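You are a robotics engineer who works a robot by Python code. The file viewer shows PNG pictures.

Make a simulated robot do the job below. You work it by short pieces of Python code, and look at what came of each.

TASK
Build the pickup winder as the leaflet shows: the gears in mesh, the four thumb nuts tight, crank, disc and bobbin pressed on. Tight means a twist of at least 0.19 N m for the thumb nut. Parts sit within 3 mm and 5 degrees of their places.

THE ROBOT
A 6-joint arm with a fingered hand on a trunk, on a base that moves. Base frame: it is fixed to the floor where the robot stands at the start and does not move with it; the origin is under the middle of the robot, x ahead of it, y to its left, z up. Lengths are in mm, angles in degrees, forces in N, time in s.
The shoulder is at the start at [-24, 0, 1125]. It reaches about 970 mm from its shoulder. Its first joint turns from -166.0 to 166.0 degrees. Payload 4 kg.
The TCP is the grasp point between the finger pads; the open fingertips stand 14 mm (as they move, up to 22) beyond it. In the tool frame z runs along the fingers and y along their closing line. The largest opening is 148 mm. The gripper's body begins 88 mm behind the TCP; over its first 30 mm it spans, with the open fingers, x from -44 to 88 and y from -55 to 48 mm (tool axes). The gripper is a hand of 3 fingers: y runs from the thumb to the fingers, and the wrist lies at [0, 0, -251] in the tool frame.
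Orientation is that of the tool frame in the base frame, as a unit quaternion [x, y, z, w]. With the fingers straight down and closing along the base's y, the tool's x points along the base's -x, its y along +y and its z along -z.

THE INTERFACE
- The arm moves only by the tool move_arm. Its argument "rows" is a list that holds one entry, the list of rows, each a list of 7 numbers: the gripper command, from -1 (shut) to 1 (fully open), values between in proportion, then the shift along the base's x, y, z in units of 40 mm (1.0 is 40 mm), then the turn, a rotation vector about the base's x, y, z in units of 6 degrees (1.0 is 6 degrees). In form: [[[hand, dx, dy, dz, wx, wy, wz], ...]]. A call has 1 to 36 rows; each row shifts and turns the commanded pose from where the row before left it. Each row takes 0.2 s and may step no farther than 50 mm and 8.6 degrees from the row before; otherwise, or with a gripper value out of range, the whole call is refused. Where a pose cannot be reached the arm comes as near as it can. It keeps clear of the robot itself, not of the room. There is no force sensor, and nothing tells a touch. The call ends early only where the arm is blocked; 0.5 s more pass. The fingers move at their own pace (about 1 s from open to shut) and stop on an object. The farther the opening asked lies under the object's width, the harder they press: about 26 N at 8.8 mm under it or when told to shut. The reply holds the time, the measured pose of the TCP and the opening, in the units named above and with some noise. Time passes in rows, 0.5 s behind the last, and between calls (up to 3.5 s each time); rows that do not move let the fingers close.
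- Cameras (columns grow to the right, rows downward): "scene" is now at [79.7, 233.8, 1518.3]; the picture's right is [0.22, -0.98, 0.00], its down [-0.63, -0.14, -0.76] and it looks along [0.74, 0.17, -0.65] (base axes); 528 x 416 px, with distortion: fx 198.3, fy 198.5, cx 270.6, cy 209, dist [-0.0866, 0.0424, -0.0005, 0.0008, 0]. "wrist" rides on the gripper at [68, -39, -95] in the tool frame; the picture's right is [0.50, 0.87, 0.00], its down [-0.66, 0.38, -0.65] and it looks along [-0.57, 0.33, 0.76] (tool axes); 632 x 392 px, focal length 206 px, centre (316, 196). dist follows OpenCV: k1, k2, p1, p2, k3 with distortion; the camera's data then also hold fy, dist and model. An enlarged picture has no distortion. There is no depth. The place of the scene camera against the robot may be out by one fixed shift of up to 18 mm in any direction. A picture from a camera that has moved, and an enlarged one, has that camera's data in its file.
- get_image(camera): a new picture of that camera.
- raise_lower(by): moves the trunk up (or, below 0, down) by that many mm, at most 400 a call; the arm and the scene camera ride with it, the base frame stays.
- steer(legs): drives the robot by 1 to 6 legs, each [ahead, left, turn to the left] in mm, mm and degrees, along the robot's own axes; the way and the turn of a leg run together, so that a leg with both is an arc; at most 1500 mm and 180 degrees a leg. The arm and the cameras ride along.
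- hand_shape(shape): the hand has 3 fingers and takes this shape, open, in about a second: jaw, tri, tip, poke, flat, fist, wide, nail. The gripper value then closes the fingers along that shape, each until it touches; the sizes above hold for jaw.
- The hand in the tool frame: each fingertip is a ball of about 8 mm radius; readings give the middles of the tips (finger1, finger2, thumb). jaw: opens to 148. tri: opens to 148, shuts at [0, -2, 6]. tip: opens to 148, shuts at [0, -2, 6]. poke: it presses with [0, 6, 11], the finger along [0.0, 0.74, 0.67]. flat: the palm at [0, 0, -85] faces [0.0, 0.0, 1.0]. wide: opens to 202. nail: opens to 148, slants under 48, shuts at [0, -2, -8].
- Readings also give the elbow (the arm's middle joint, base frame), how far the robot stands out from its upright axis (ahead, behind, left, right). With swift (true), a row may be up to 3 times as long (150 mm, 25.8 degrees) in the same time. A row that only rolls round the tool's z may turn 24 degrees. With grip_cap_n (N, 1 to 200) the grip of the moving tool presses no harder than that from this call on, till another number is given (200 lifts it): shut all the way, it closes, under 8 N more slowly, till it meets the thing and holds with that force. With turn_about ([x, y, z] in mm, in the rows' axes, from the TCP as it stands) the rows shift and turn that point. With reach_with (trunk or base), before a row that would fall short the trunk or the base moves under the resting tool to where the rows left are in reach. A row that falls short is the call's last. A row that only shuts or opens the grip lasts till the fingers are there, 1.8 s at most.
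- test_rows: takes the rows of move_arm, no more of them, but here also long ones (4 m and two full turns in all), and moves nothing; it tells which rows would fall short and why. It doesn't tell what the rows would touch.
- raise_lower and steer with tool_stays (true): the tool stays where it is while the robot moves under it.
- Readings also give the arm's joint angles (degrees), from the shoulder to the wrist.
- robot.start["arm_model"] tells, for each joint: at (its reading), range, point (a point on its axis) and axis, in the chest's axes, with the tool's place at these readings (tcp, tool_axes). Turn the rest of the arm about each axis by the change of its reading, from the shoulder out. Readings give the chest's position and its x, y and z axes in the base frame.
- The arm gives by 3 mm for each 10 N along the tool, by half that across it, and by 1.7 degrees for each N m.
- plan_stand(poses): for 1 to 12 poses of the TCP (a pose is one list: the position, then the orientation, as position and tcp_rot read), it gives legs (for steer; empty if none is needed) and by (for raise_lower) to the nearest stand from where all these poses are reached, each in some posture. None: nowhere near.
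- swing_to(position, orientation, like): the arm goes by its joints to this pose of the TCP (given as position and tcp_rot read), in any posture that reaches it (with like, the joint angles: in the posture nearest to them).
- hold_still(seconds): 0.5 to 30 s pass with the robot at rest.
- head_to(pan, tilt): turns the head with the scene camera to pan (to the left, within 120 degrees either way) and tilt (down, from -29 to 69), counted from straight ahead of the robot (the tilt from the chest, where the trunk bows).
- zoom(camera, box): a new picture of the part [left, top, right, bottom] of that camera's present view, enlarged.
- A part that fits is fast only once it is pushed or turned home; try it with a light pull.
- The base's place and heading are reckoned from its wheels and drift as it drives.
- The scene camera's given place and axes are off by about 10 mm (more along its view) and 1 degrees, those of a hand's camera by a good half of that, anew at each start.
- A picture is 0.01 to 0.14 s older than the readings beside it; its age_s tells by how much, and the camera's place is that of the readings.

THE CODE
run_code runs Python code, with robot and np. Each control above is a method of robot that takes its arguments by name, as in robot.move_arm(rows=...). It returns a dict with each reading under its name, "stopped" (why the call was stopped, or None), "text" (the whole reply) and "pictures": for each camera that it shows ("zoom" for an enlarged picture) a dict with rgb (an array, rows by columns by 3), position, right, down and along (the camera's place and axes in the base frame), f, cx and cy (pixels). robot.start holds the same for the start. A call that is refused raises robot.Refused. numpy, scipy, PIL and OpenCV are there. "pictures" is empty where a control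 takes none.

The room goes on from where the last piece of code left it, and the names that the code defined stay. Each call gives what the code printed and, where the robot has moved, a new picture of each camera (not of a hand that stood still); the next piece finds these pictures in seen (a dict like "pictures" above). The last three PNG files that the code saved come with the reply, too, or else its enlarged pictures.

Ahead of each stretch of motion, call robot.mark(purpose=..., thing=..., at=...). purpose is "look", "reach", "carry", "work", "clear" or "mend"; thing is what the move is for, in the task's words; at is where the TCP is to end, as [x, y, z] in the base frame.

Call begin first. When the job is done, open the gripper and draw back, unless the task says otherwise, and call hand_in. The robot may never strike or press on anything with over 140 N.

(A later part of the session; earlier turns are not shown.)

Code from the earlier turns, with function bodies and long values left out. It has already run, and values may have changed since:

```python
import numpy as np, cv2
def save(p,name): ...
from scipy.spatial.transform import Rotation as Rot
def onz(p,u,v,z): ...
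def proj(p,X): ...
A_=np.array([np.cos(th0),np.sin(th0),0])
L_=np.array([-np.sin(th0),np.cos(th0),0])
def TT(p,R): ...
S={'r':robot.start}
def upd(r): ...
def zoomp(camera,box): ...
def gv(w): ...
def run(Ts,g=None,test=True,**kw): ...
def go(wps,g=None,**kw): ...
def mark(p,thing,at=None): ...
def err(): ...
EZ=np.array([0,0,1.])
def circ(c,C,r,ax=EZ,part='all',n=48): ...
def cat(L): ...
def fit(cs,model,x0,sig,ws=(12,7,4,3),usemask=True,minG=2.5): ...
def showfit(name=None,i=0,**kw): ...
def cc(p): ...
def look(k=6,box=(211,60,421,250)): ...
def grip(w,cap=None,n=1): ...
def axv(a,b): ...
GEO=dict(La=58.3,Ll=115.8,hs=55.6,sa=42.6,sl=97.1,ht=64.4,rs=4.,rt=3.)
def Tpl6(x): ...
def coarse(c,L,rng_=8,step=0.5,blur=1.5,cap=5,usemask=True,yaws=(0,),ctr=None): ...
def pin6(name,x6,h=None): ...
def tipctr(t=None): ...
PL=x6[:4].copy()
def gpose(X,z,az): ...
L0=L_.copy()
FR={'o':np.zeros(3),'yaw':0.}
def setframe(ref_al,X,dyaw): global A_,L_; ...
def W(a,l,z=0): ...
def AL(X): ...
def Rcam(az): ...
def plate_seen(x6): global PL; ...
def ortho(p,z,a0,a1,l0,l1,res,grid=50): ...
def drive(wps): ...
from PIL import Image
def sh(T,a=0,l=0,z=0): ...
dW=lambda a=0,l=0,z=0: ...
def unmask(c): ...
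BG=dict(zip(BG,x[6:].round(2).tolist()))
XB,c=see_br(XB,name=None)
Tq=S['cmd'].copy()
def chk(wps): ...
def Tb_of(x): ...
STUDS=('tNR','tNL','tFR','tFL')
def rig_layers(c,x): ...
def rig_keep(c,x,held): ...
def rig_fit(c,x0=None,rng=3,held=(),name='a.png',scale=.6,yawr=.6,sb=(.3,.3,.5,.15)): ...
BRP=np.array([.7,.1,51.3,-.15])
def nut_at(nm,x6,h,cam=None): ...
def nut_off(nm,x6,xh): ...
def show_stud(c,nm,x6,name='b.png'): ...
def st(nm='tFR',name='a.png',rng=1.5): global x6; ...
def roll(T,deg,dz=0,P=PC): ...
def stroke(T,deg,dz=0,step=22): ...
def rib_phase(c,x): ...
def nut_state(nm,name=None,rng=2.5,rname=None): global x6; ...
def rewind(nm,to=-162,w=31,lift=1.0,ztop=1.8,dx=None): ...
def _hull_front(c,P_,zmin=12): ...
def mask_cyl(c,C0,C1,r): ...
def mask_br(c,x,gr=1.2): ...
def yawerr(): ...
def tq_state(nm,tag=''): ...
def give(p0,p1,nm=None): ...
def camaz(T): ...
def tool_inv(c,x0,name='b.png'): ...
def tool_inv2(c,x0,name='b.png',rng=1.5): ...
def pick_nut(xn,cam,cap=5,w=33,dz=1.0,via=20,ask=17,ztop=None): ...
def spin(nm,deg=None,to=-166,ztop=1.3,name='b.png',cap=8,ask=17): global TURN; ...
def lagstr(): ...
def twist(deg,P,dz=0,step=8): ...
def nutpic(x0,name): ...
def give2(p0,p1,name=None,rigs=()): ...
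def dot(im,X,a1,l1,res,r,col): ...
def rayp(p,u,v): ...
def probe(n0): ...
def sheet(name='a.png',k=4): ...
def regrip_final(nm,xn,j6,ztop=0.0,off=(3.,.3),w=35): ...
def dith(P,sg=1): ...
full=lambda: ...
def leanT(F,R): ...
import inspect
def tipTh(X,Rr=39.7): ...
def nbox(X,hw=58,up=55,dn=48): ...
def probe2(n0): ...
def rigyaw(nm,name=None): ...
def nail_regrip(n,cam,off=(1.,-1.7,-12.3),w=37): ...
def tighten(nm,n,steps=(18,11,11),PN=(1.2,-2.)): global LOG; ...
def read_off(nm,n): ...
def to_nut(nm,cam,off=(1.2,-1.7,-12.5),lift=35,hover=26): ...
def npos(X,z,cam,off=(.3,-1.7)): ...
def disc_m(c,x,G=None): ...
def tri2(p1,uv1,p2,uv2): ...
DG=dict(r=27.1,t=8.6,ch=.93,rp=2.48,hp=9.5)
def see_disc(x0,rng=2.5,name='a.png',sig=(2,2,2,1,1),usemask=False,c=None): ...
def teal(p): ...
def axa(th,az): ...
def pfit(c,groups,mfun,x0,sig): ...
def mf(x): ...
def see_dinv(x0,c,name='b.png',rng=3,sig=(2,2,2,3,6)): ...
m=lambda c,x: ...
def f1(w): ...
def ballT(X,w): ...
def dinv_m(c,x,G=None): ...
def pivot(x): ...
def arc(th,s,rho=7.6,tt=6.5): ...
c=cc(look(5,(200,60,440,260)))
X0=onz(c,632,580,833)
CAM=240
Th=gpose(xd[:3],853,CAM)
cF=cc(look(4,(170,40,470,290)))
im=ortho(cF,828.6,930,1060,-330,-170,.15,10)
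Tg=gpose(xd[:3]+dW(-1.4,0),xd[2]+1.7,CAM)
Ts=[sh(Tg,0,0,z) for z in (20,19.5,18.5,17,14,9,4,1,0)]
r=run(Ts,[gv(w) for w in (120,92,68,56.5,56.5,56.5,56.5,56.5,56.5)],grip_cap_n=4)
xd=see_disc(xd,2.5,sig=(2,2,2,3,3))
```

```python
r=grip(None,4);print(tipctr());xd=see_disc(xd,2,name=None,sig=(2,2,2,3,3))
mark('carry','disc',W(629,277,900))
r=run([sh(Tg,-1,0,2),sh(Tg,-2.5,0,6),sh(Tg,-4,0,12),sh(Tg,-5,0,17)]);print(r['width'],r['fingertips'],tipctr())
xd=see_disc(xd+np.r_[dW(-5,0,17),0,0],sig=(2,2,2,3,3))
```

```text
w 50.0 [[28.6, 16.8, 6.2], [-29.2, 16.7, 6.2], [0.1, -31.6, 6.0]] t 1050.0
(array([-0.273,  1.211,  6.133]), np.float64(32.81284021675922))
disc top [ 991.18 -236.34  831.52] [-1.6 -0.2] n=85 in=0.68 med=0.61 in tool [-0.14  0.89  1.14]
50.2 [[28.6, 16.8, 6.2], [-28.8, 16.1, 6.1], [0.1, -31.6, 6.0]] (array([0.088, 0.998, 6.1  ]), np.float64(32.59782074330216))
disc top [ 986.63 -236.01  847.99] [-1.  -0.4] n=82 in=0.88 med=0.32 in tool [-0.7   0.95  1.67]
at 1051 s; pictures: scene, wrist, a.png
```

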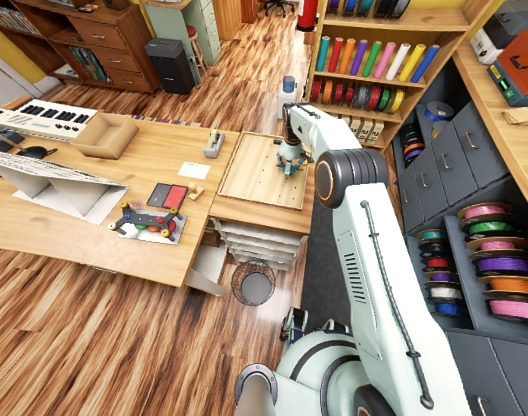

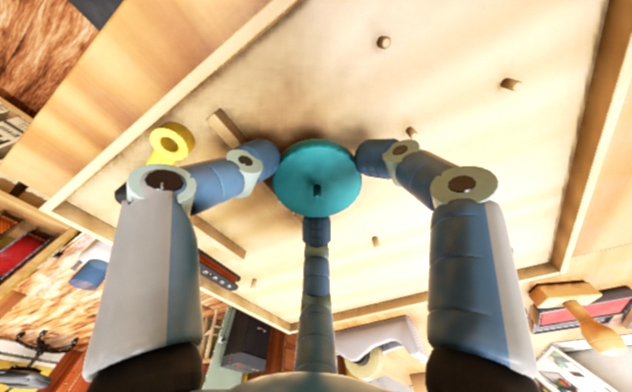

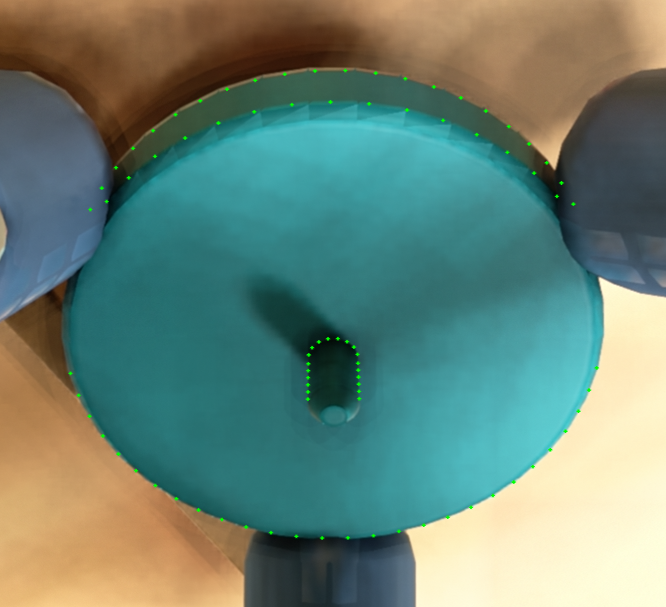

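```python
DT=np.array([-.5,.95,1.5])
def held_disc(name='b.png'): return see_disc(np.r_[(S['cmd']@np.r_[DT,1])[:3],0,0],sig=(2,2,2,3,3),name=name)
T=sh(S['cmd'],-24,-4,0);T[2,3]=932
r=go([T],v=12,acc=3);print(r['width'],r['fingertips'],tipctr());xd=held_disc()
b=S['r']['robot x, y, heading'];B=AL([b[0],b[1],0])[:2];tcp=AL(S['cmd'][:3,3])[:2];tg=AL(pin6('s4',np.r_[PL,0,0],0))[:2];rel=tcp-B;h0=b[2]-24.8-FR['yaw']
def rot2(h): return Rot.from_euler('z',h,degrees=True).as_matrix()[:2,:2]
h=21.;stand=tg-rot2(h)@rel+[0,-6]
wps=[(283,-452,h0+10),(170,-245,h0+h),(*stand,h0+h)];print(rel,np.linalg.norm(rel),stand,chk(wps),[(np.array(w[:2])+rot2(w[2]-h0)@rel).round(0) for w in wps])
```

```text
50.5 [[28.6, 16.6, 6.1], [-28.8, 16.1, 6.1], [0.7, -33.3, 6.1]] (array([ 0.044, -0.184,  6.1  ]), np.float64(33.12296588373459))
disc top [ 962.41 -240.65  930.82] [-0.9 -0.9] n=83 in=0.83 med=0.37 in tool [-0.19  0.51  1.18]
[593.119 261.441] 648.1829563735591 [ 169.433 -186.153] [(421, 389), (414, 457), (418, 571)] [array([822., -92.]), array([630., 212.]), array([629., 270.])]
at 1054 s; pictures: scene, wrist, b.png
```

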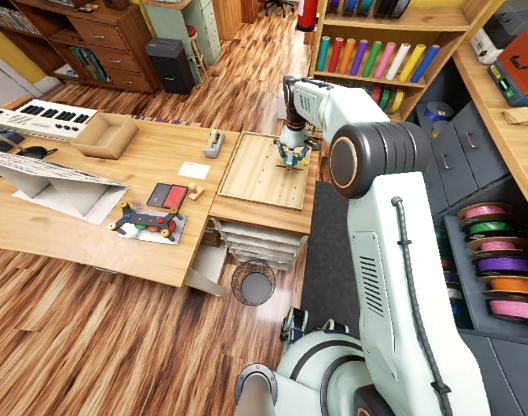

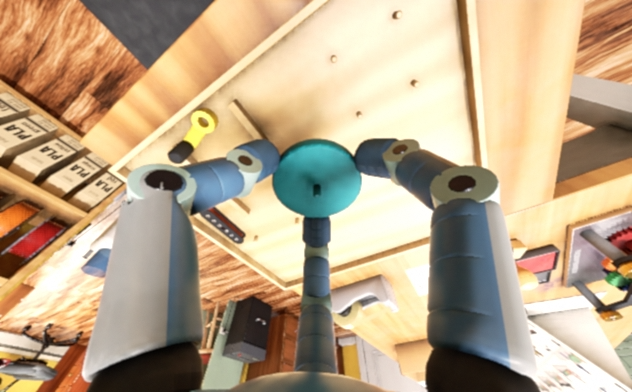

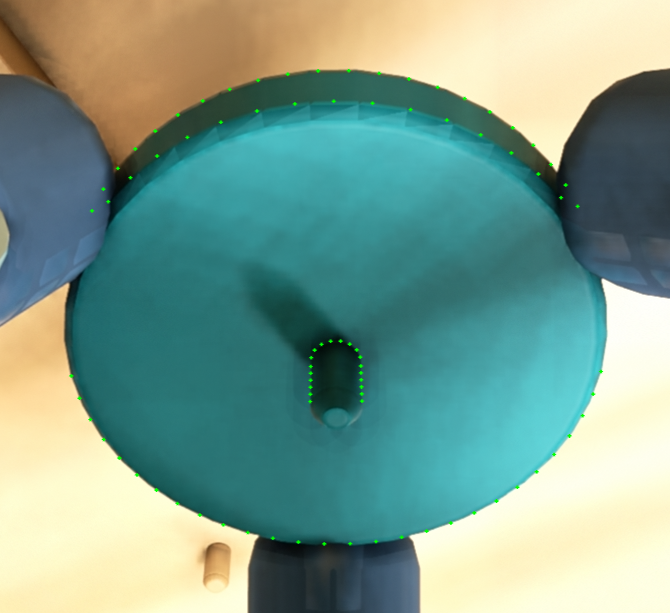

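```python
wps=[(283,-452,h0+6),(171,-248,h0+16),(*stand,h0+h)]
r=drive(wps);print(r['width'],r['fingertips']);xd=held_disc()
c=cc(look(5,(100,0,540,300)));x6=rig_fit(c,rng=18,held=[(xd[:3]+EZ,xd[:3]-EZ*10,28.5)])
```

```text
base [ 168.4 -189.4] 13.8 tcp [623.6 273.  932. ] t 1057.4
50.5 [[28.6, 16.6, 6.1], [-28.8, 16.1, 6.1], [0.7, -33.3, 6.1]]
disc top [623.42 273.61 930.65] [-0.3 -1.4] n=83 in=0.86 med=0.33 in tool [-0.39  0.56  1.35]
rig [633.1  213.14 817.6 ] [40.83  0.15 -0.28  0.7   0.71 52.11 -0.22] n=64 in=1.00 med=0.24 [41, 44]
at 1057 s; pictures: scene, wrist, b.png, a.png
```

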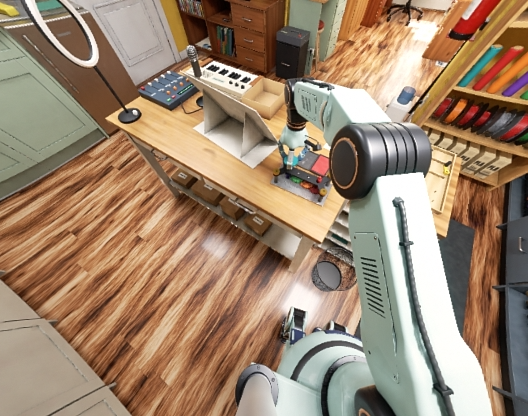

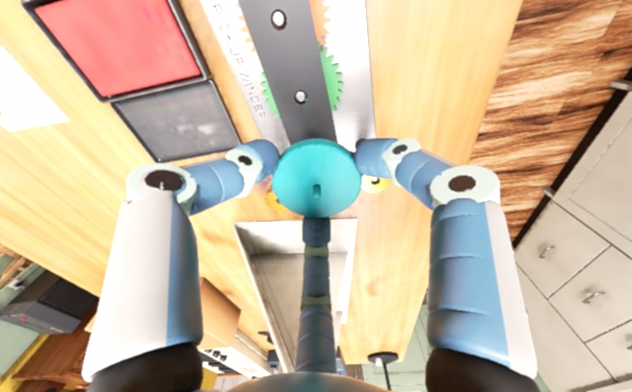

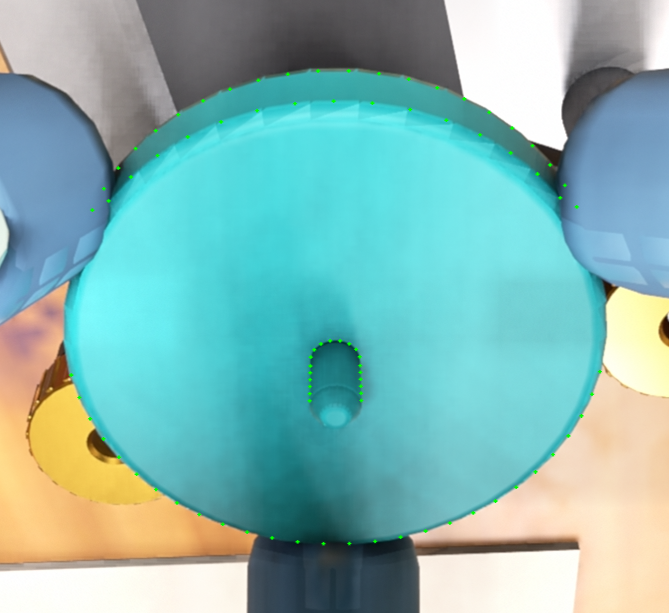

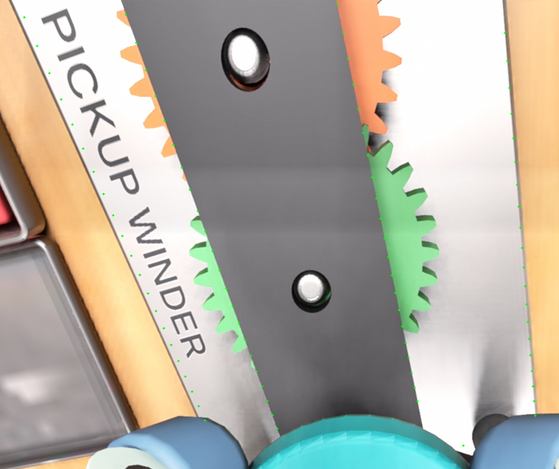

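```python
def rig2(c,x0,held=(),name='a.png',scan=6,scale=.7,nuts=STUDS,extra=None,crop=True):
    x=np.r_[x0[:6],BRP];c.pop('brvis',None)
    def ex(c,x):
        ax=Tpl6(x)[:3,2];L=[]
        for k in ('s2','s3'):L+=[circ(c,pin6(k,x,56),GEO['rtop'],ax,n=24)]
        Tb=Tb_of(x)
        for u in (-21,21):L+=[circ(c,(Tb@np.array([u,0,0,1]))[:3],BG['rm']+.15,ax,n=28)]
        for k in nuts:C=pin6(k,x,68.6);L+=[circ(c,C-ax*.15,12.75,ax,(100,260),32),circ(c,C,4.,ax,'all',20),circ(c,C-ax*8.5,13.,ax,(-60,60),20)]
        if extra:L+=extra(c,x)
        return L
    def keep(x):
        unmask(c)
        for h_ in held:mask_cyl(c,*h_)
        m_=c['fm'].copy();P=cat(ex(c,x))[0];uv=np.round(proj(c,P)).astype(int);ok=((P-c['position'])@c['along']>25)&(uv[:,0]>8)&(uv[:,1]>8)&(uv[:,0]<m_.shape[1]-8)&(uv[:,1]<m_.shape[0]-8);ok[ok]=m_[uv[ok,1],uv[ok,0]]==0
        return rig_keep(c,x,held),ok
    def m(c,x):return [tuple(a[k] for a in cat(L)) for L,k in zip(rig_layers(c,x),K) if k is not None and k.any()]+[tuple(a[KE] for a in cat(ex(c,x)))]
    K,KE=keep(x)
    if scan:
        best=None
        for dz in (-1.5,0,1.5):
            xx=x.copy();xx[2]+=dz;s,d,yw=coarse(c,m(c,xx),scan,.3,1.6,usemask=False,yaws=(-.4,0,.4),ctr=x[:3]);xx[:3]+=d;xx[3]+=yw
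            if best is None or s>best[0]:best=(s,xx)
        x=best[1];K,KE=keep(x)
    x=fit(c,m,x,[2,2,2,.5,.5,.5,.4,.4,.5,.2],ws=(7,5,4,3),usemask=False,minG=1.2)
    print('rig',AL(x[:3]).round(2),x[3:].round(2),S['q'],int(KE.sum()),'s4',AL(pin6('s4',x,70)).round(2),'s1',AL(pin6('s1',x,80)).round(2))
    if name:
        im=showfit(None,k=1);Image.fromarray(im).resize((int(im.shape[1]*scale),int(im.shape[0]*scale)),Image.LANCZOS).save(name)
    return x
c=cc(look(6,(180,0,440,240)));x6=rig2(c,x6,held=[(xd[:3]+EZ*.3,xd[:3]-EZ*8.5,27.8)],scan=8,scale=1.)
```

```text
rig [632.43 215.22 821.11] [40.83  0.32 -1.19  1.31 -0.44 49.01 -0.24] n=199 in=0.61 med=0.62 126 s4 [624.65 277.36 891.45] s1 [637.19 151.93 900.74]
at 1057 s; pictures: a.png
```

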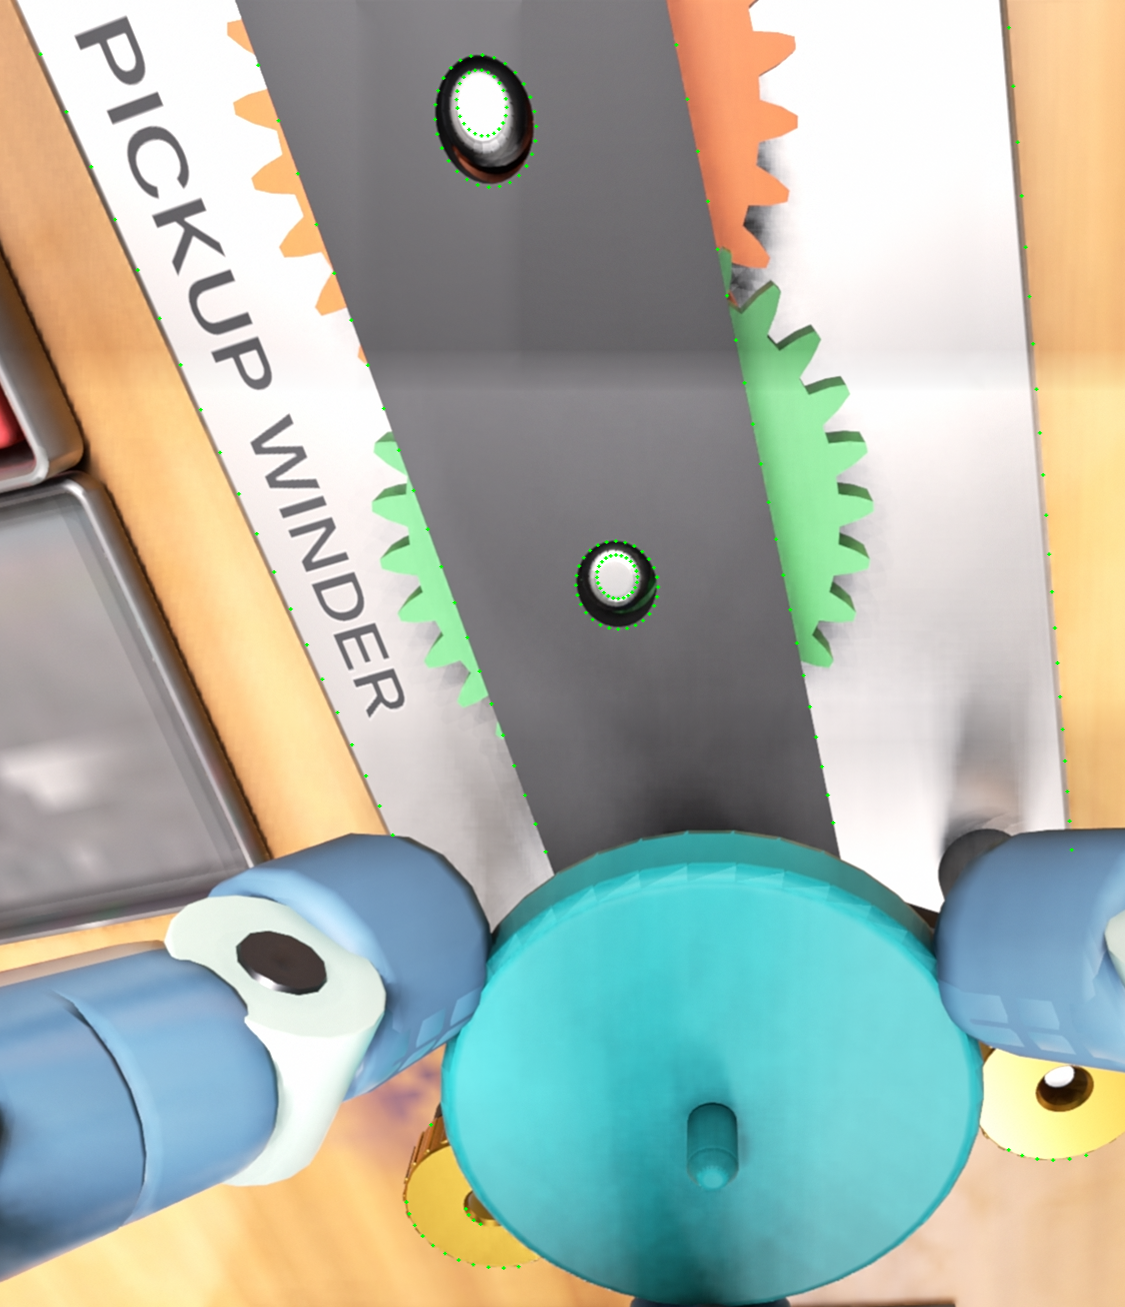

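```python
plate_seen(x6[:6]);BRP=np.array([.55,.25,50.5,-.15]);HDI=18.0;DT=np.array([-.3,.6,1.35])
def disc_at(x6,h,cam=None):
    R=S['cmd'][:3,:3] if cam is None else Rcam(cam);X=pin6('s4',x6,70);X[2]=pin6('s4',x6,0)[2]+h+HDI;return TT(X-R@DT,R)
Tq=disc_at(x6,77);print(AL(Tq[:3,3]),camaz(Tq));mark('carry','disc',disc_at(x6,62)[:3,3])
r=go([sh(Tq,0,0,8),Tq],v=7,acc=3,rad=4);err();print(r['fingertips']);xd=held_disc(None)
c=cc(look(6,(160,0,460,240)));x6=rig2(c,x6,held=[(xd[:3]+EZ*.3,xd[:3]-EZ*8.5,27.8)],scan=2,scale=.8)
def disc_off(x6,xd): o=(np.linalg.inv(Tpl6(x6))@np.r_[xd[:3]-axv(xd[3],xd[4])*HDI*.5,1])[:3]-[0,63,HDI*.5];print('disc vs stub',o[:2].round(2),'hub bottom at',o[2].round(2),'tilt vs plate',np.degrees(Tpl6(x6)[:3,:3].T@axv(xd[3],xd[4]))[:2].round(1));return o
o=disc_off(x6,xd)
```

```text
Traceback (most recent call last):
  File "code470", line 1, in <module>
    plate_seen(x6[:6]);BRP=np.array([.55,.25,50.5,-.15]);HDI=18.0;DT=np.array([-.3,.6,1.35])
    ~~~~~~~~~~^^^^^^^^
  File "code63", line 12, in plate_seen
    setframe(PREF,x6[:3],x6[3]-PREF[2]);PL=np.r_[x6[:2],813.5,x6[3]]
    ~~~~~~~~^^^^^^^^^^^^^^^^^^^^^^^^^^^
  File "code63", line 5, in setframe
    R=Rot.from_euler('z',dyaw,degrees=True).as_matrix();A_=R@A0;L_=R@L0;FR['yaw']=dyaw;FR['o']=P3(X,0)-ref_al[0]*A_-ref_al[1]*L_
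                                                           ~^~~
ValueError: matmul: Input operand 1 does not have enough dimensions (has 0, gufunc core with signature (n?,k),(k,m?)->(n?,m?) requires 1)
at 1057 s; pictures: none, as the robot has not moved
```

```python
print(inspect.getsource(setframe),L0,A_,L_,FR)
A0=Rot.from_euler('z',-FR['yaw'],degrees=True).as_matrix()@A_;print(A0,np.cross(A0,L0))
plate_seen(x6[:6]);BRP=np.array([.55,.25,50.5,-.15]);HDI=18.0;DT=np.array([-.3,.6,1.35])
def disc_at(x6,h,cam=None):
    R=S['cmd'][:3,:3] if cam is None else Rcam(cam);X=pin6('s4',x6,70);X[2]=pin6('s4',x6,0)[2]+h+HDI;return TT(X-R@DT,R)
Tq=disc_at(x6,77);print(AL(Tq[:3,3]),AL(S['cmd'][:3,3]),camaz(Tq));assert np.linalg.norm(Tq[:2,3]-S['cmd'][:2,3])<8
mark('carry','disc',disc_at(x6,62)[:3,3])
r=go([sh(Tq,0,0,8),Tq],v=7,acc=3,rad=4);err();print(r['fingertips']);xd=held_disc(None)
c=cc(look(6,(160,0,460,240)));x6=rig2(c,x6,held=[(xd[:3]+EZ*.3,xd[:3]-EZ*8.5,27.8)],scan=2,scale=.8)
def disc_off(x6,xd): o=(np.linalg.inv(Tpl6(x6))@np.r_[xd[:3]-axv(xd[3],xd[4])*HDI*.5,1])[:3]-[0,63,HDI*.5];print('disc vs stub',o[:2].round(2),'hub bottom at',o[2].round(2),'tilt vs plate',np.degrees(Tpl6(x6)[:3,:3].T@axv(xd[3],xd[4]))[:2].round(1));return o
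o=disc_off(x6,xd)
```

```text
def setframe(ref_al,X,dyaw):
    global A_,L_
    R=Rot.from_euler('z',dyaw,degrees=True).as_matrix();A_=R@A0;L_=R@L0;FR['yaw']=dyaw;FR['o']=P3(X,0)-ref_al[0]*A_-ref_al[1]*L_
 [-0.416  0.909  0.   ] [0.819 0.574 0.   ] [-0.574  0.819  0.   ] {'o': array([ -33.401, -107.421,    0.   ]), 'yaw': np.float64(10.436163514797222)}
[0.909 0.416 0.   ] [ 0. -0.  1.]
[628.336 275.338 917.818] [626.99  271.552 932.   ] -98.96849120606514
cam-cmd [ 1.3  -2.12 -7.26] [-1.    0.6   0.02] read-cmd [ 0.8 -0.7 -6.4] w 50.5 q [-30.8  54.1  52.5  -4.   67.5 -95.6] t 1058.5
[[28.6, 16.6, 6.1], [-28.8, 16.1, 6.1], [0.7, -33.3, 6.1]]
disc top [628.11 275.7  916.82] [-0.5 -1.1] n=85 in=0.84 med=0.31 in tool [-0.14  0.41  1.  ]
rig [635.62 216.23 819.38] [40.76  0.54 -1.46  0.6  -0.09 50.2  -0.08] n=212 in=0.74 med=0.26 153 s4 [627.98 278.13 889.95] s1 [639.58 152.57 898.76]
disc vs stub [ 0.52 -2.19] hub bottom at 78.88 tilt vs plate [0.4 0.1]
at 1059 s; pictures: scene, wrist, a.png
```

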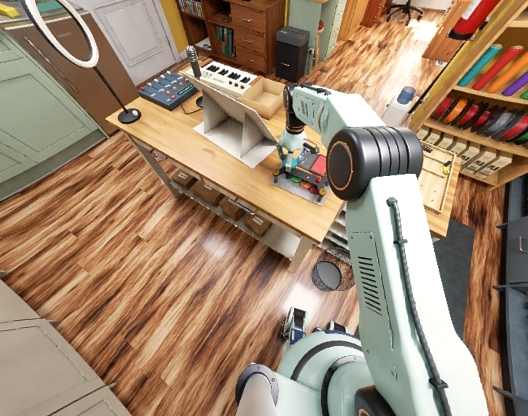

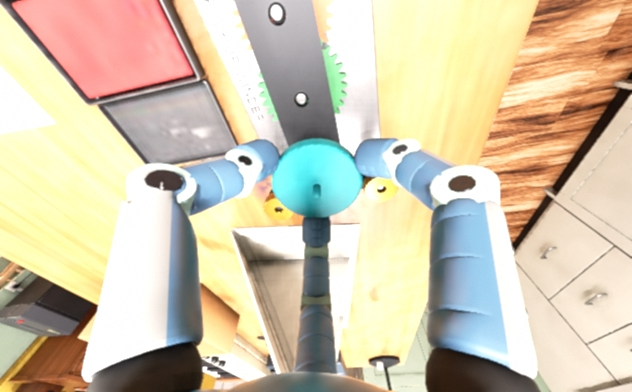

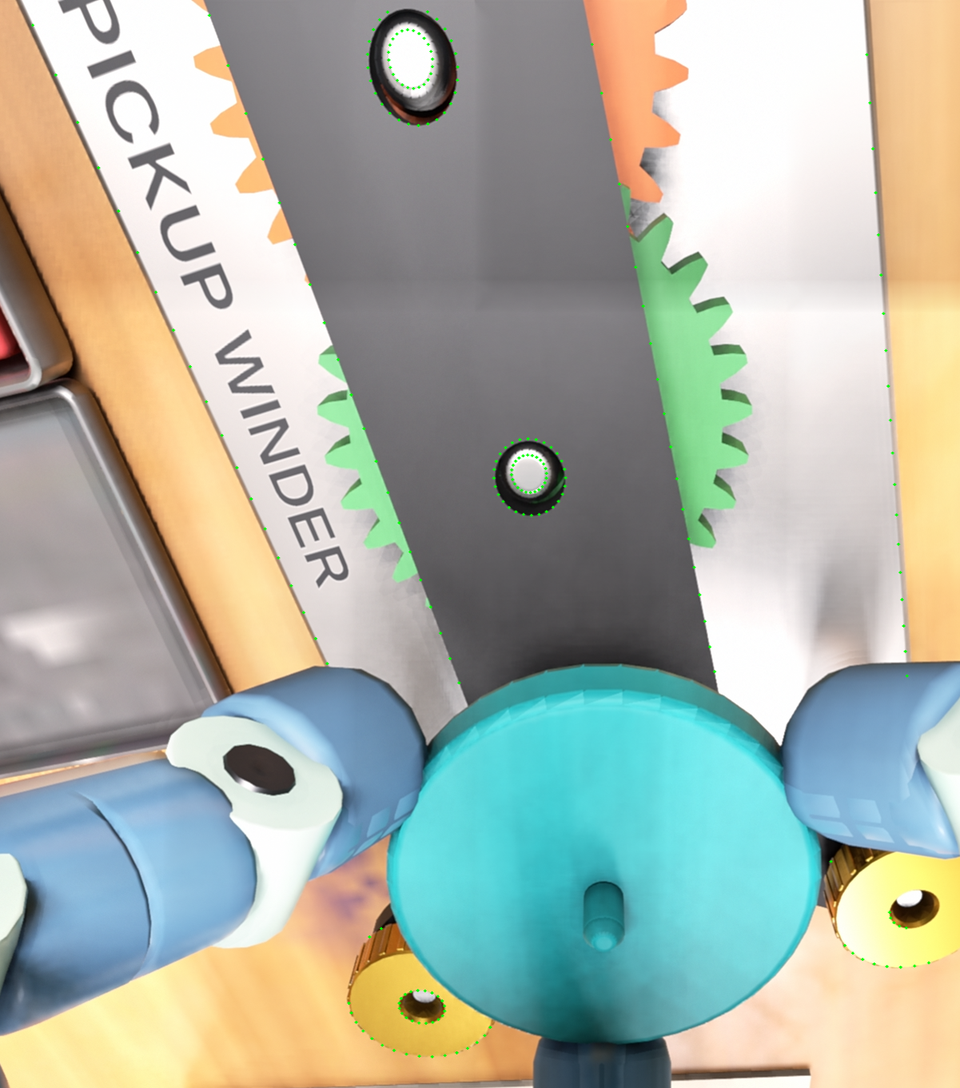

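```python
def nudge(o,h,x6=None,k=1.):
    Rp=Tpl6(globals()['x6'])[:3,:3];T=S['cmd'].copy();T[:3,3]+=Rp@np.array([-o[0]*k,-o[1]*k,h-o[2]]);return T
def dst(name='a.png'):
    global x6,xd
    xd=held_disc(None);c=cc(look(6,(160,0,460,240)));x6=rig2(c,x6,held=[(xd[:3]+EZ*.3,xd[:3]-EZ*8.5,27.8)],scan=1.5,scale=.7,name=name);return disc_off(x6,xd)
r=go([nudge(o,73.5)],v=3,acc=2);print(r['fingertips']);o=dst()
```

```text
[[28.6, 16.6, 6.1], [-28.8, 16.1, 6.1], [0.7, -33.3, 6.1]]
disc top [627.5  277.87 911.48] [-0.5 -1. ] n=83 in=0.83 med=0.37 in tool [-0.11  0.4   0.96]
rig [635.44 215.8  819.35] [40.76  0.49 -1.42  0.57 -0.08 50.23 -0.09] n=204 in=0.75 med=0.27 140 s4 [627.84 277.76 889.86] s1 [639.44 152.21 898.78]
disc vs stub [0.16 0.31] hub bottom at 73.61 tilt vs plate [0.3 0.1]
at 1060 s; pictures: scene, wrist, a.png
```

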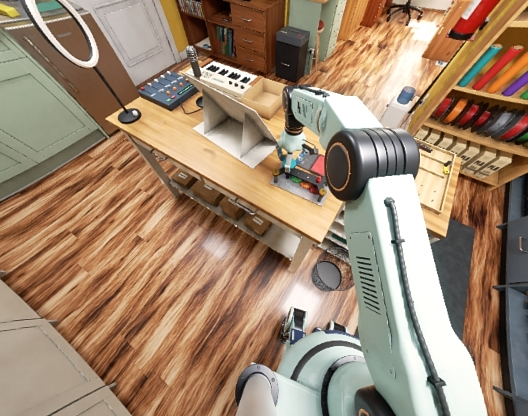

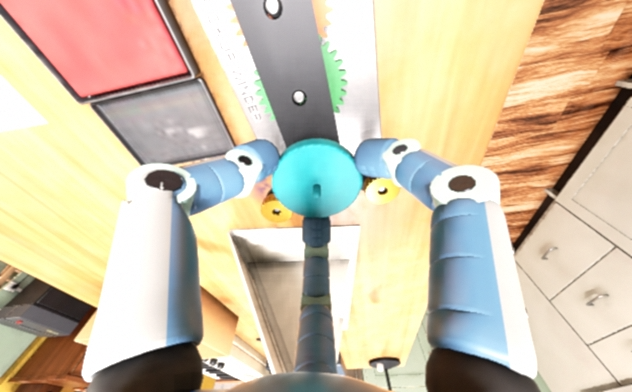

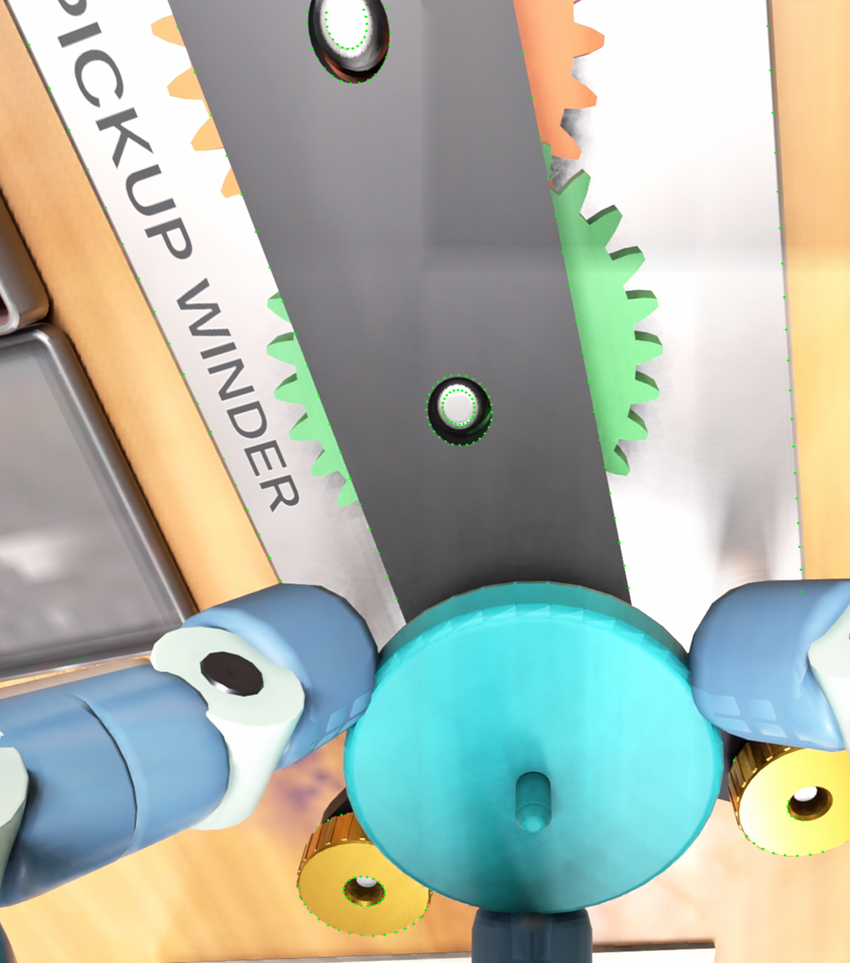

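```python
r=go([nudge(o,68.3,k=.7)],v=1.6,acc=2);print(r['fingertips']);o=dst(None)
```

```text
[[28.6, 16.6, 6.1], [-28.8, 16.1, 6.1], [0.7, -33.3, 6.1]]
disc top [627.52 277.67 906.09] [-0.8 -1.2] n=82 in=0.84 med=0.33 in tool [-0.09  0.39  1.04]
rig [635.06 215.59 819.09] [40.89  0.27 -1.1   0.15  0.41 50.37 -0.24] n=207 in=0.71 med=0.38 140 s4 [627.7  277.84 889.38] s1 [639.63 152.36 898.78]
disc vs stub [ 0.17 -0.05] hub bottom at 68.71 tilt vs plate [-0.3 -0.1]
at 1061 s; pictures: scene, wrist, 7833_zoom.png, 7834_zoom.png, 7835_zoom.png
```

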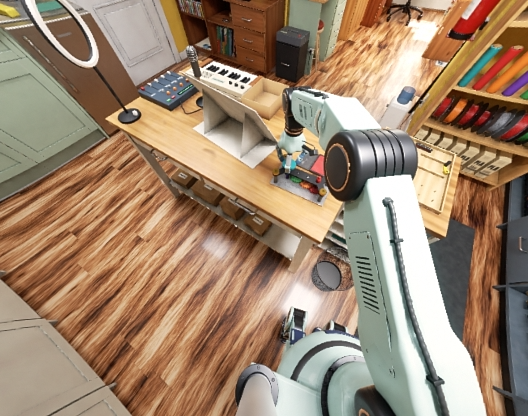

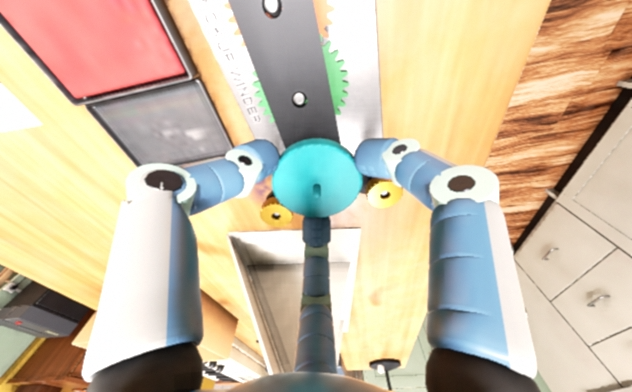

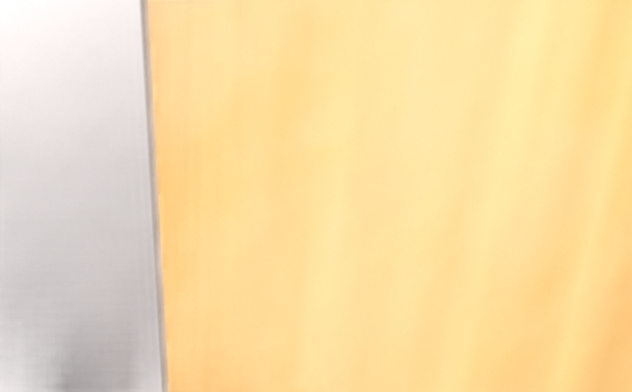

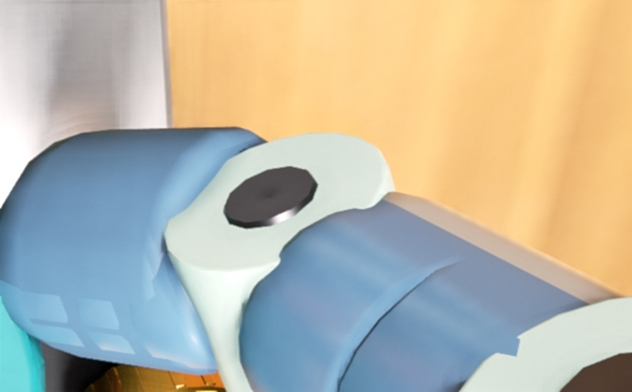

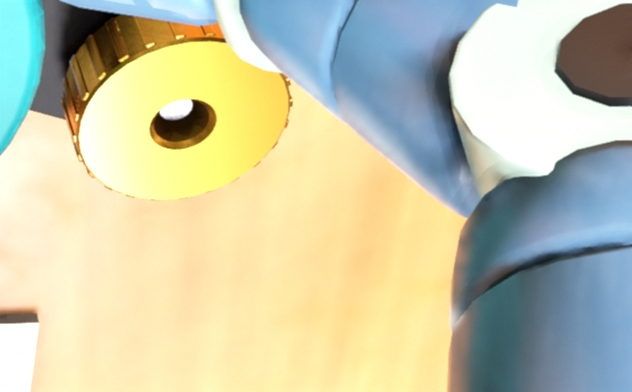

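```python
r=go([nudge(o,64.5,k=.5)],v=1.5,acc=2);print(r['fingertips']);o=dst('a.png');err()
```

```text
[[28.6, 16.6, 6.1], [-28.8, 16.1, 6.1], [0.7, -33.3, 6.1]]
disc top [627.55 277.75 901.92] [-0.8 -1.2] n=84 in=0.80 med=0.30 in tool [-0.13  0.39  0.99]
rig [634.9  215.39 818.58] [40.95  0.37 -1.11  0.3   0.43 50.38 -0.28] n=210 in=0.67 med=0.49 141 s4 [627.47 277.52 888.97] s1 [639.54 152.03 898.16]
disc vs stub [0.39 0.31] hub bottom at 64.95 tilt vs plate [-0.2 -0. ]
cam-cmd [ 1.2   0.03 -6.96] [-0.9   0.56 -0.03] read-cmd [ 1.1 -0.1 -5.1] w 50.3 q [-30.8  55.6  52.1  -4.   66.5 -95.5] t 1061.6
at 1062 s; pictures: scene, wrist, a.png
```

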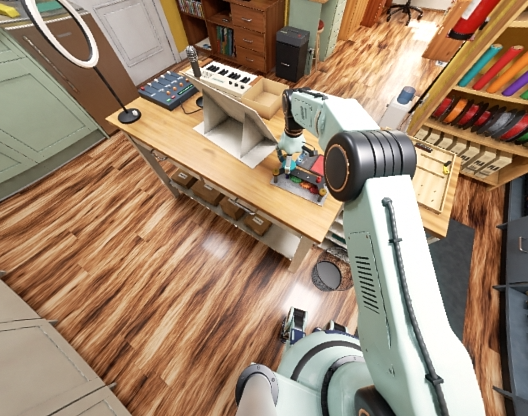

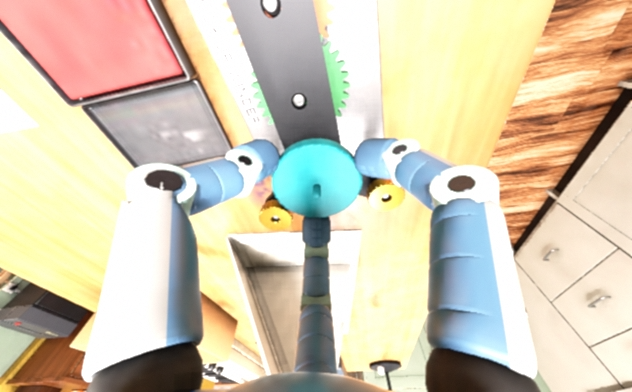

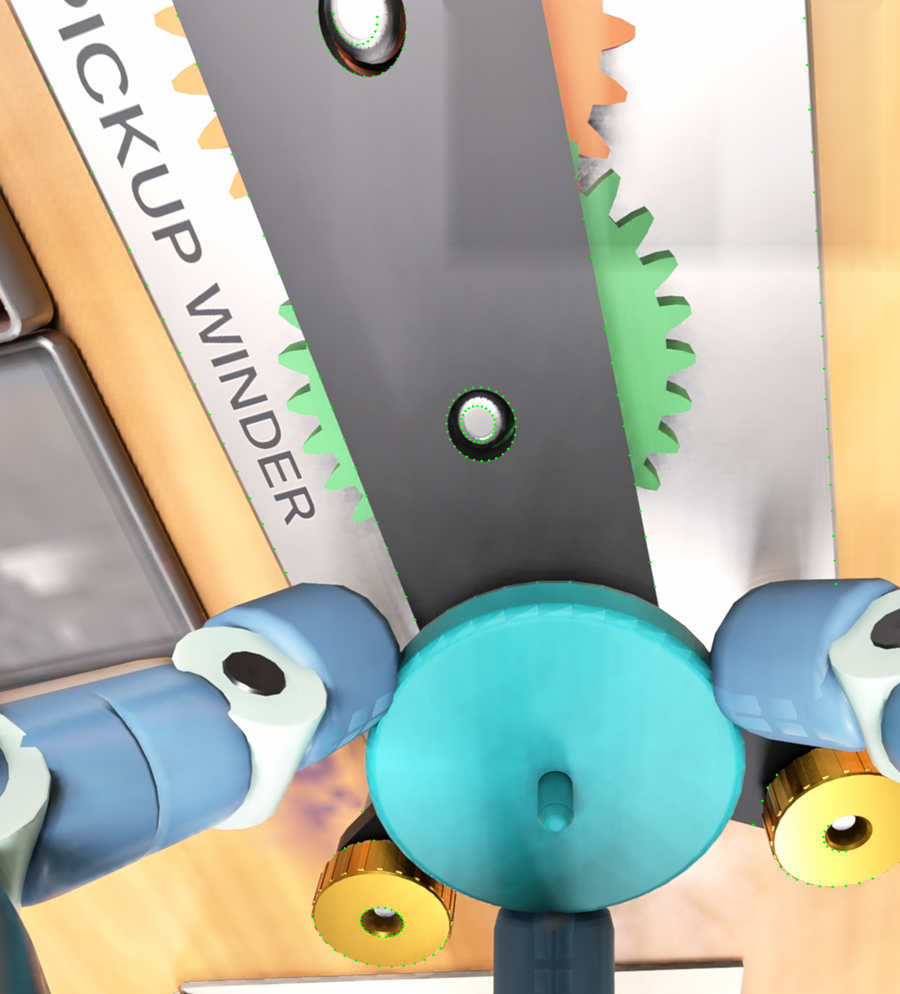

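```python
r=go([nudge(o,61.,k=.0)],v=1.5,acc=2);print(r['fingertips'],r['width']);o=dst('a.png');err()
```

```text
[[28.6, 16.6, 6.1], [-29.1, 16.3, 4.6], [0.7, -33.3, 6.1]] 50.9
disc top [627.65 277.79 898.34] [-0.7 -1.2] n=83 in=0.80 med=0.34 in tool [-0.16  0.36  0.62]
rig [635.33 215.7  817.95] [40.98  0.45 -1.1   0.34  0.45 50.47 -0.3 ] n=217 in=0.68 med=0.52 145 s4 [627.88 277.71 888.43] s1 [640.03 152.23 897.44]
disc vs stub [0.01 0.16] hub bottom at 61.91 tilt vs plate [-0.2  0.1]
cam-cmd [ 0.48 -1.39 -5.31] [-0.91  0.56  0.03] read-cmd [ 0.8 -1.7 -4.7] w 50.9 q [-30.8  55.7  52.4  -4.   66.  -95.4] t 1062.4
at 1062 s; pictures: scene, wrist, a.png
```

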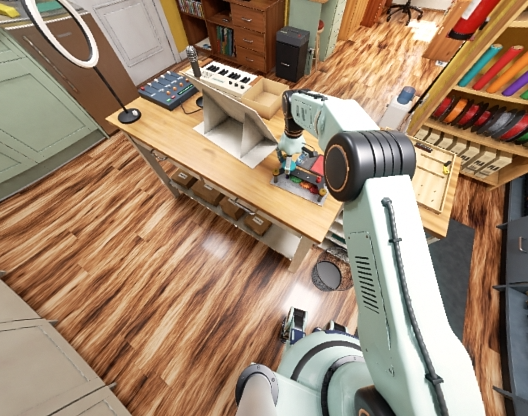

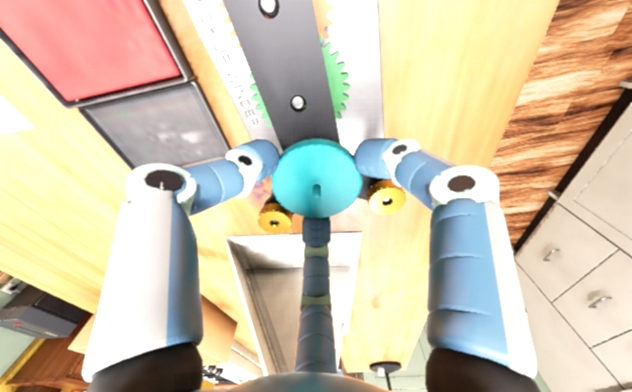

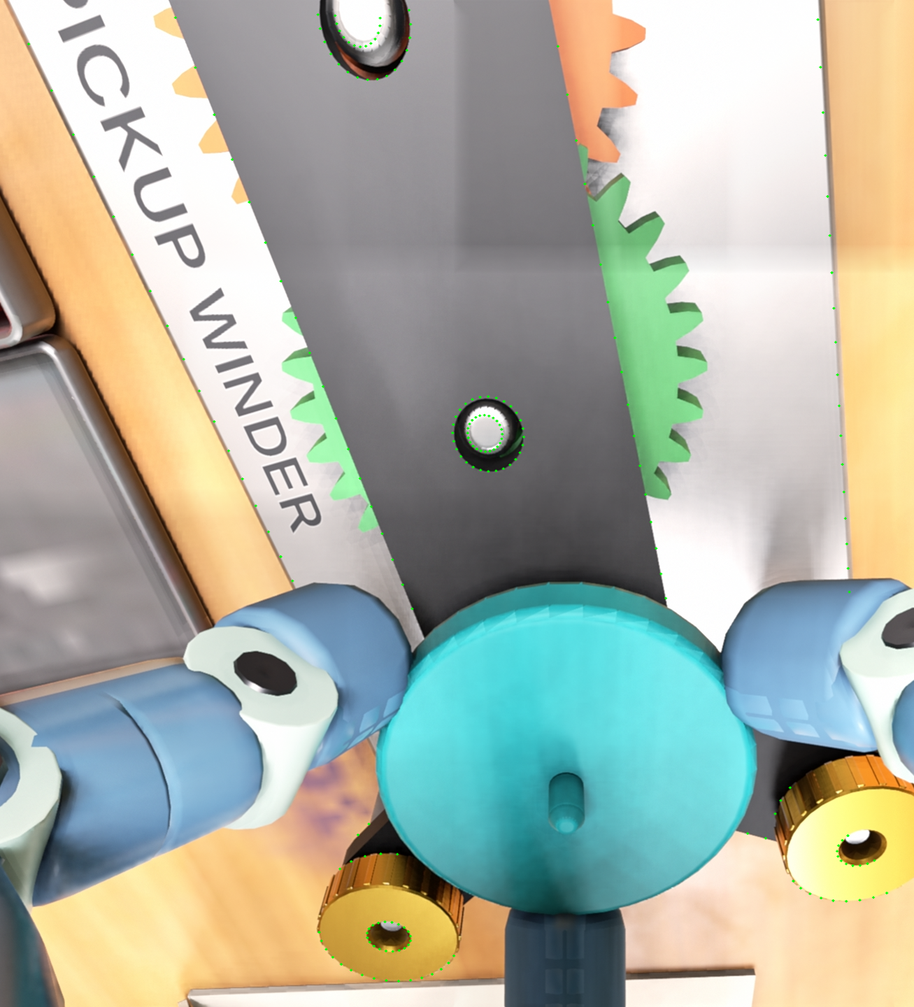

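```python
TC=sh(S['cmd'],0,0,.9);ZP0=818.8;P0f=full()
mark('work','disc',sh(TC,0,0,-1)[:3,3])
r=run([S['cmd'],S['cmd'],S['cmd']],-1.,test=False,grip_cap_n=22);print(r['width'],r['fingertips'])
r=run([sh(TC,0,0,-z) for z in (2.2,3.8,5.4,7,7)]);print(r['width'],r['fingertips']);DT[2]=0;o=dst('a.png');err();print('push about',round((ZP0-x6[2])/.3,1),'N')
```

```text
49.4 [[27.1, 15.8, 4.7], [-27.7, 15.5, 5.0], [0.2, -31.2, 4.8]]
49.3 [[27.1, 15.8, 4.7], [-27.8, 14.8, 4.8], [0.2, -31.2, 4.8]]
disc top [627.53 278.09 893.64] [-0.4 -0.4] n=81 in=0.77 med=0.35 in tool [-0.31  0.65 -0.78]
rig [634.26 215.43 815.51] [41.    0.49 -1.32  0.41  0.07 49.73 -0.26] n=173 in=0.68 med=0.63 138 s4 [626.54 277.37 886.03] s1 [638.68 151.87 894.95]
disc vs stub [1.12 0.61] hub bottom at 59.58 tilt vs plate [0.8 0.5]
cam-cmd [ 1.74 -1.82 -1.29] [-0.87  0.54  0.17] read-cmd [ 0.9 -1.6  2.8] w 49.3 q [-30.8  55.9  52.4  -4.   65.7 -95.4] t 1064.3
push about 11.0 N
at 1064 s; pictures: scene, wrist, a.png
```

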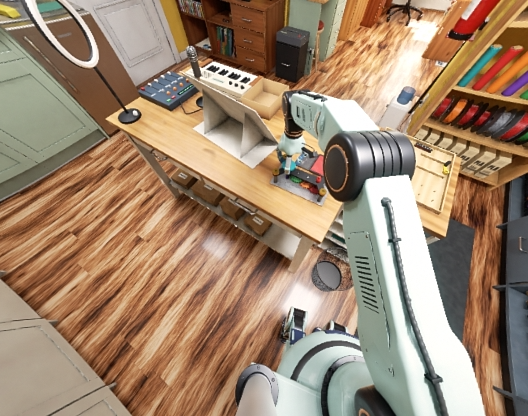

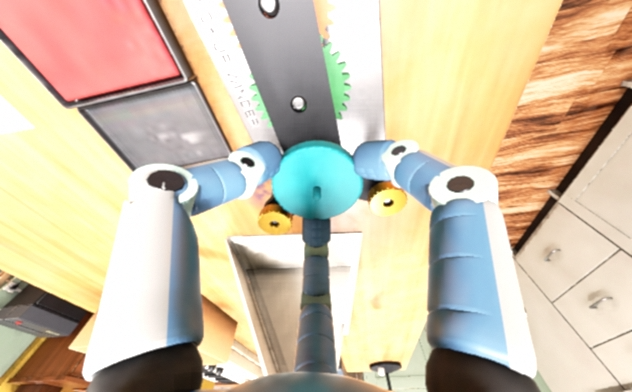

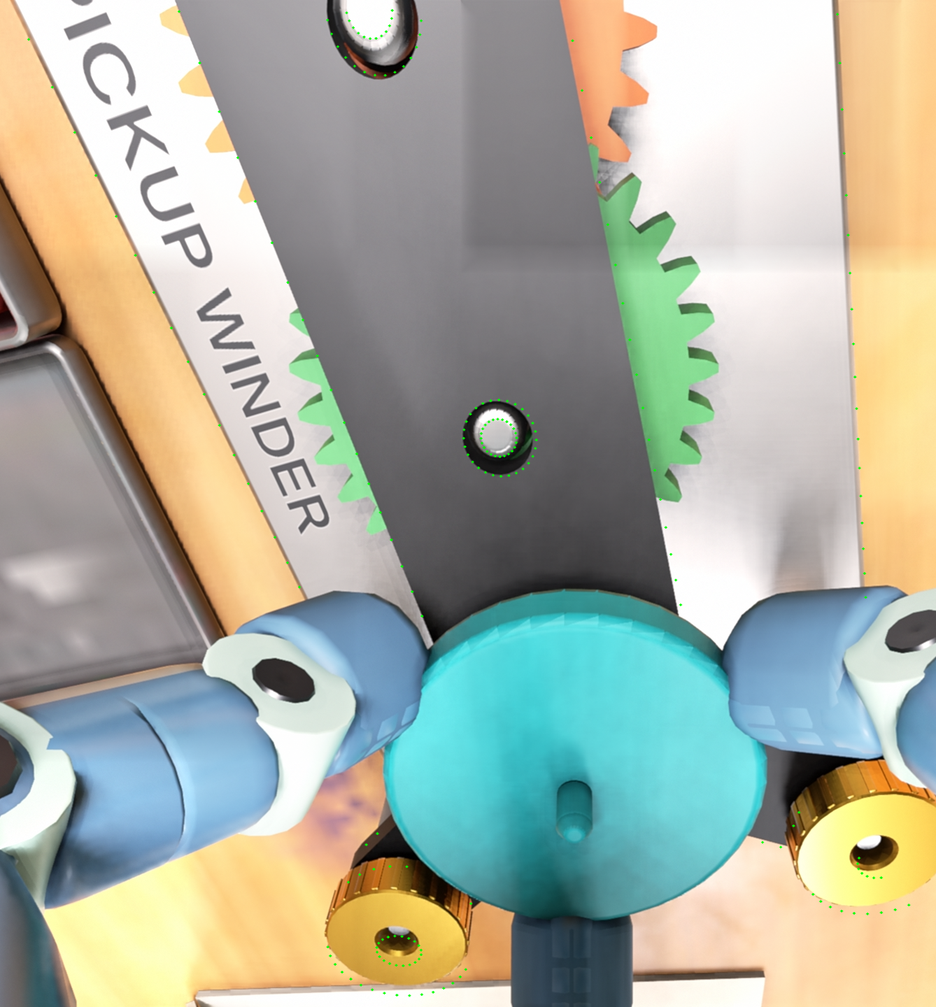

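```python
def dst(name='a.png',dzs=(0,)):
    global x6,xd
    xd=held_disc(None);c=cc(look(6,(160,0,460,240)));hl=[(xd[:3]+EZ*.3,xd[:3]-EZ*8.5,27.8)];best=None
    for dz in dzs:
        xx=XB.copy();xx[2]+=dz;x_=rig2(c,xx,held=hl,scan=1.5,scale=.7,name=None);q=float(S['q'].split('in=')[1][:4])*int(S['q'].split()[0][2:])
        if best is None or q>best[0]:best=(q,x_,S['fit'])
    x6=best[1];S['fit']=best[2]
    if name:im=showfit(None,k=1);Image.fromarray(im).resize((int(im.shape[1]*.6),int(im.shape[0]*.6)),Image.LANCZOS).save(name)
    return disc_off(x6,xd)
XB=np.r_[W(635.3,215.7,818.8),40.95,.42,-1.15];DT[2]=-.8;o=dst(dzs=(-4,-6));print('push about',round((ZP0-x6[2])/.3,1),'N')
```

```text
disc top [627.53 278.05 893.69] [-0.4 -0.3] n=81 in=0.81 med=0.36 in tool [-0.28  0.63 -0.82]
rig [634.79 215.54 813.29] [40.98  0.32 -0.94  0.35  0.43 50.48 -0.29] n=213 in=0.68 med=0.47 141 s4 [627.53 277.73 883.64] s1 [639.69 152.27 892.93]
rig [634.78 215.53 813.31] [40.97  0.31 -0.94  0.34  0.42 50.46 -0.29] n=213 in=0.67 med=0.48 141 s4 [627.53 277.74 883.64] s1 [639.68 152.27 892.96]
disc vs stub [0.13 0.31] hub bottom at 62.05 tilt vs plate [0.4 0.4]
push about 18.4 N
at 1064 s; pictures: a.png
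```

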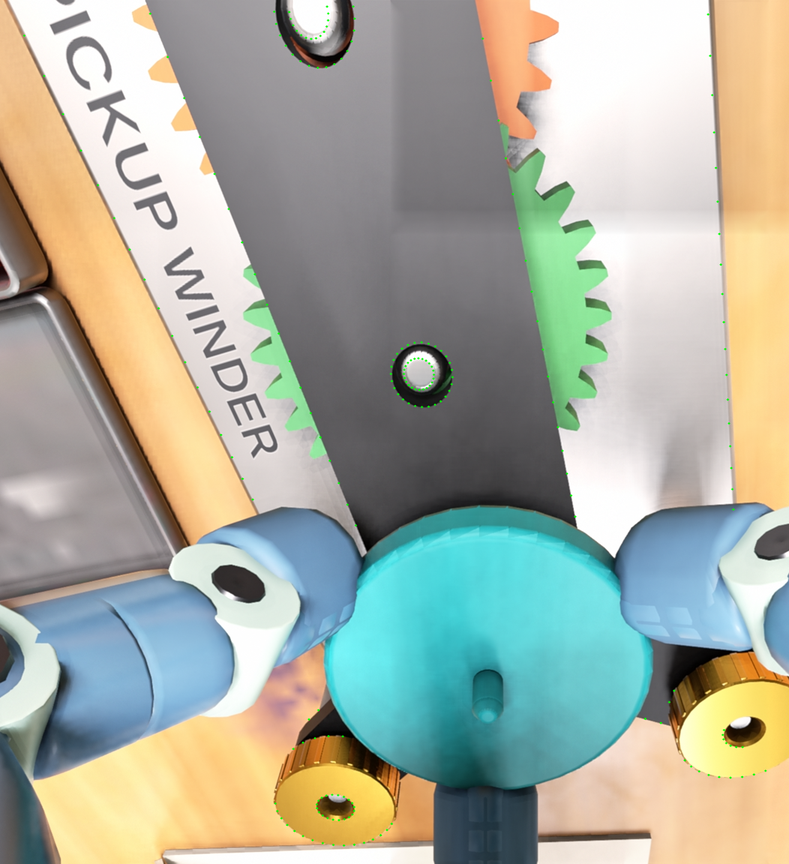

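```python
ps=zoomp('scene',[268,150,328,200]);im=np.asarray(ps['rgb']).astype(np.uint8);print(im.shape,AL(ps['position']));Image.fromarray(im).resize((im.shape[1]*2,im.shape[0]*2),Image.LANCZOS).save('a.png');SZ0=ps
```

```text
(419, 528, 3) [ 158.904   53.232 1474.7  ]
at 1064 s; pictures: a.png
```

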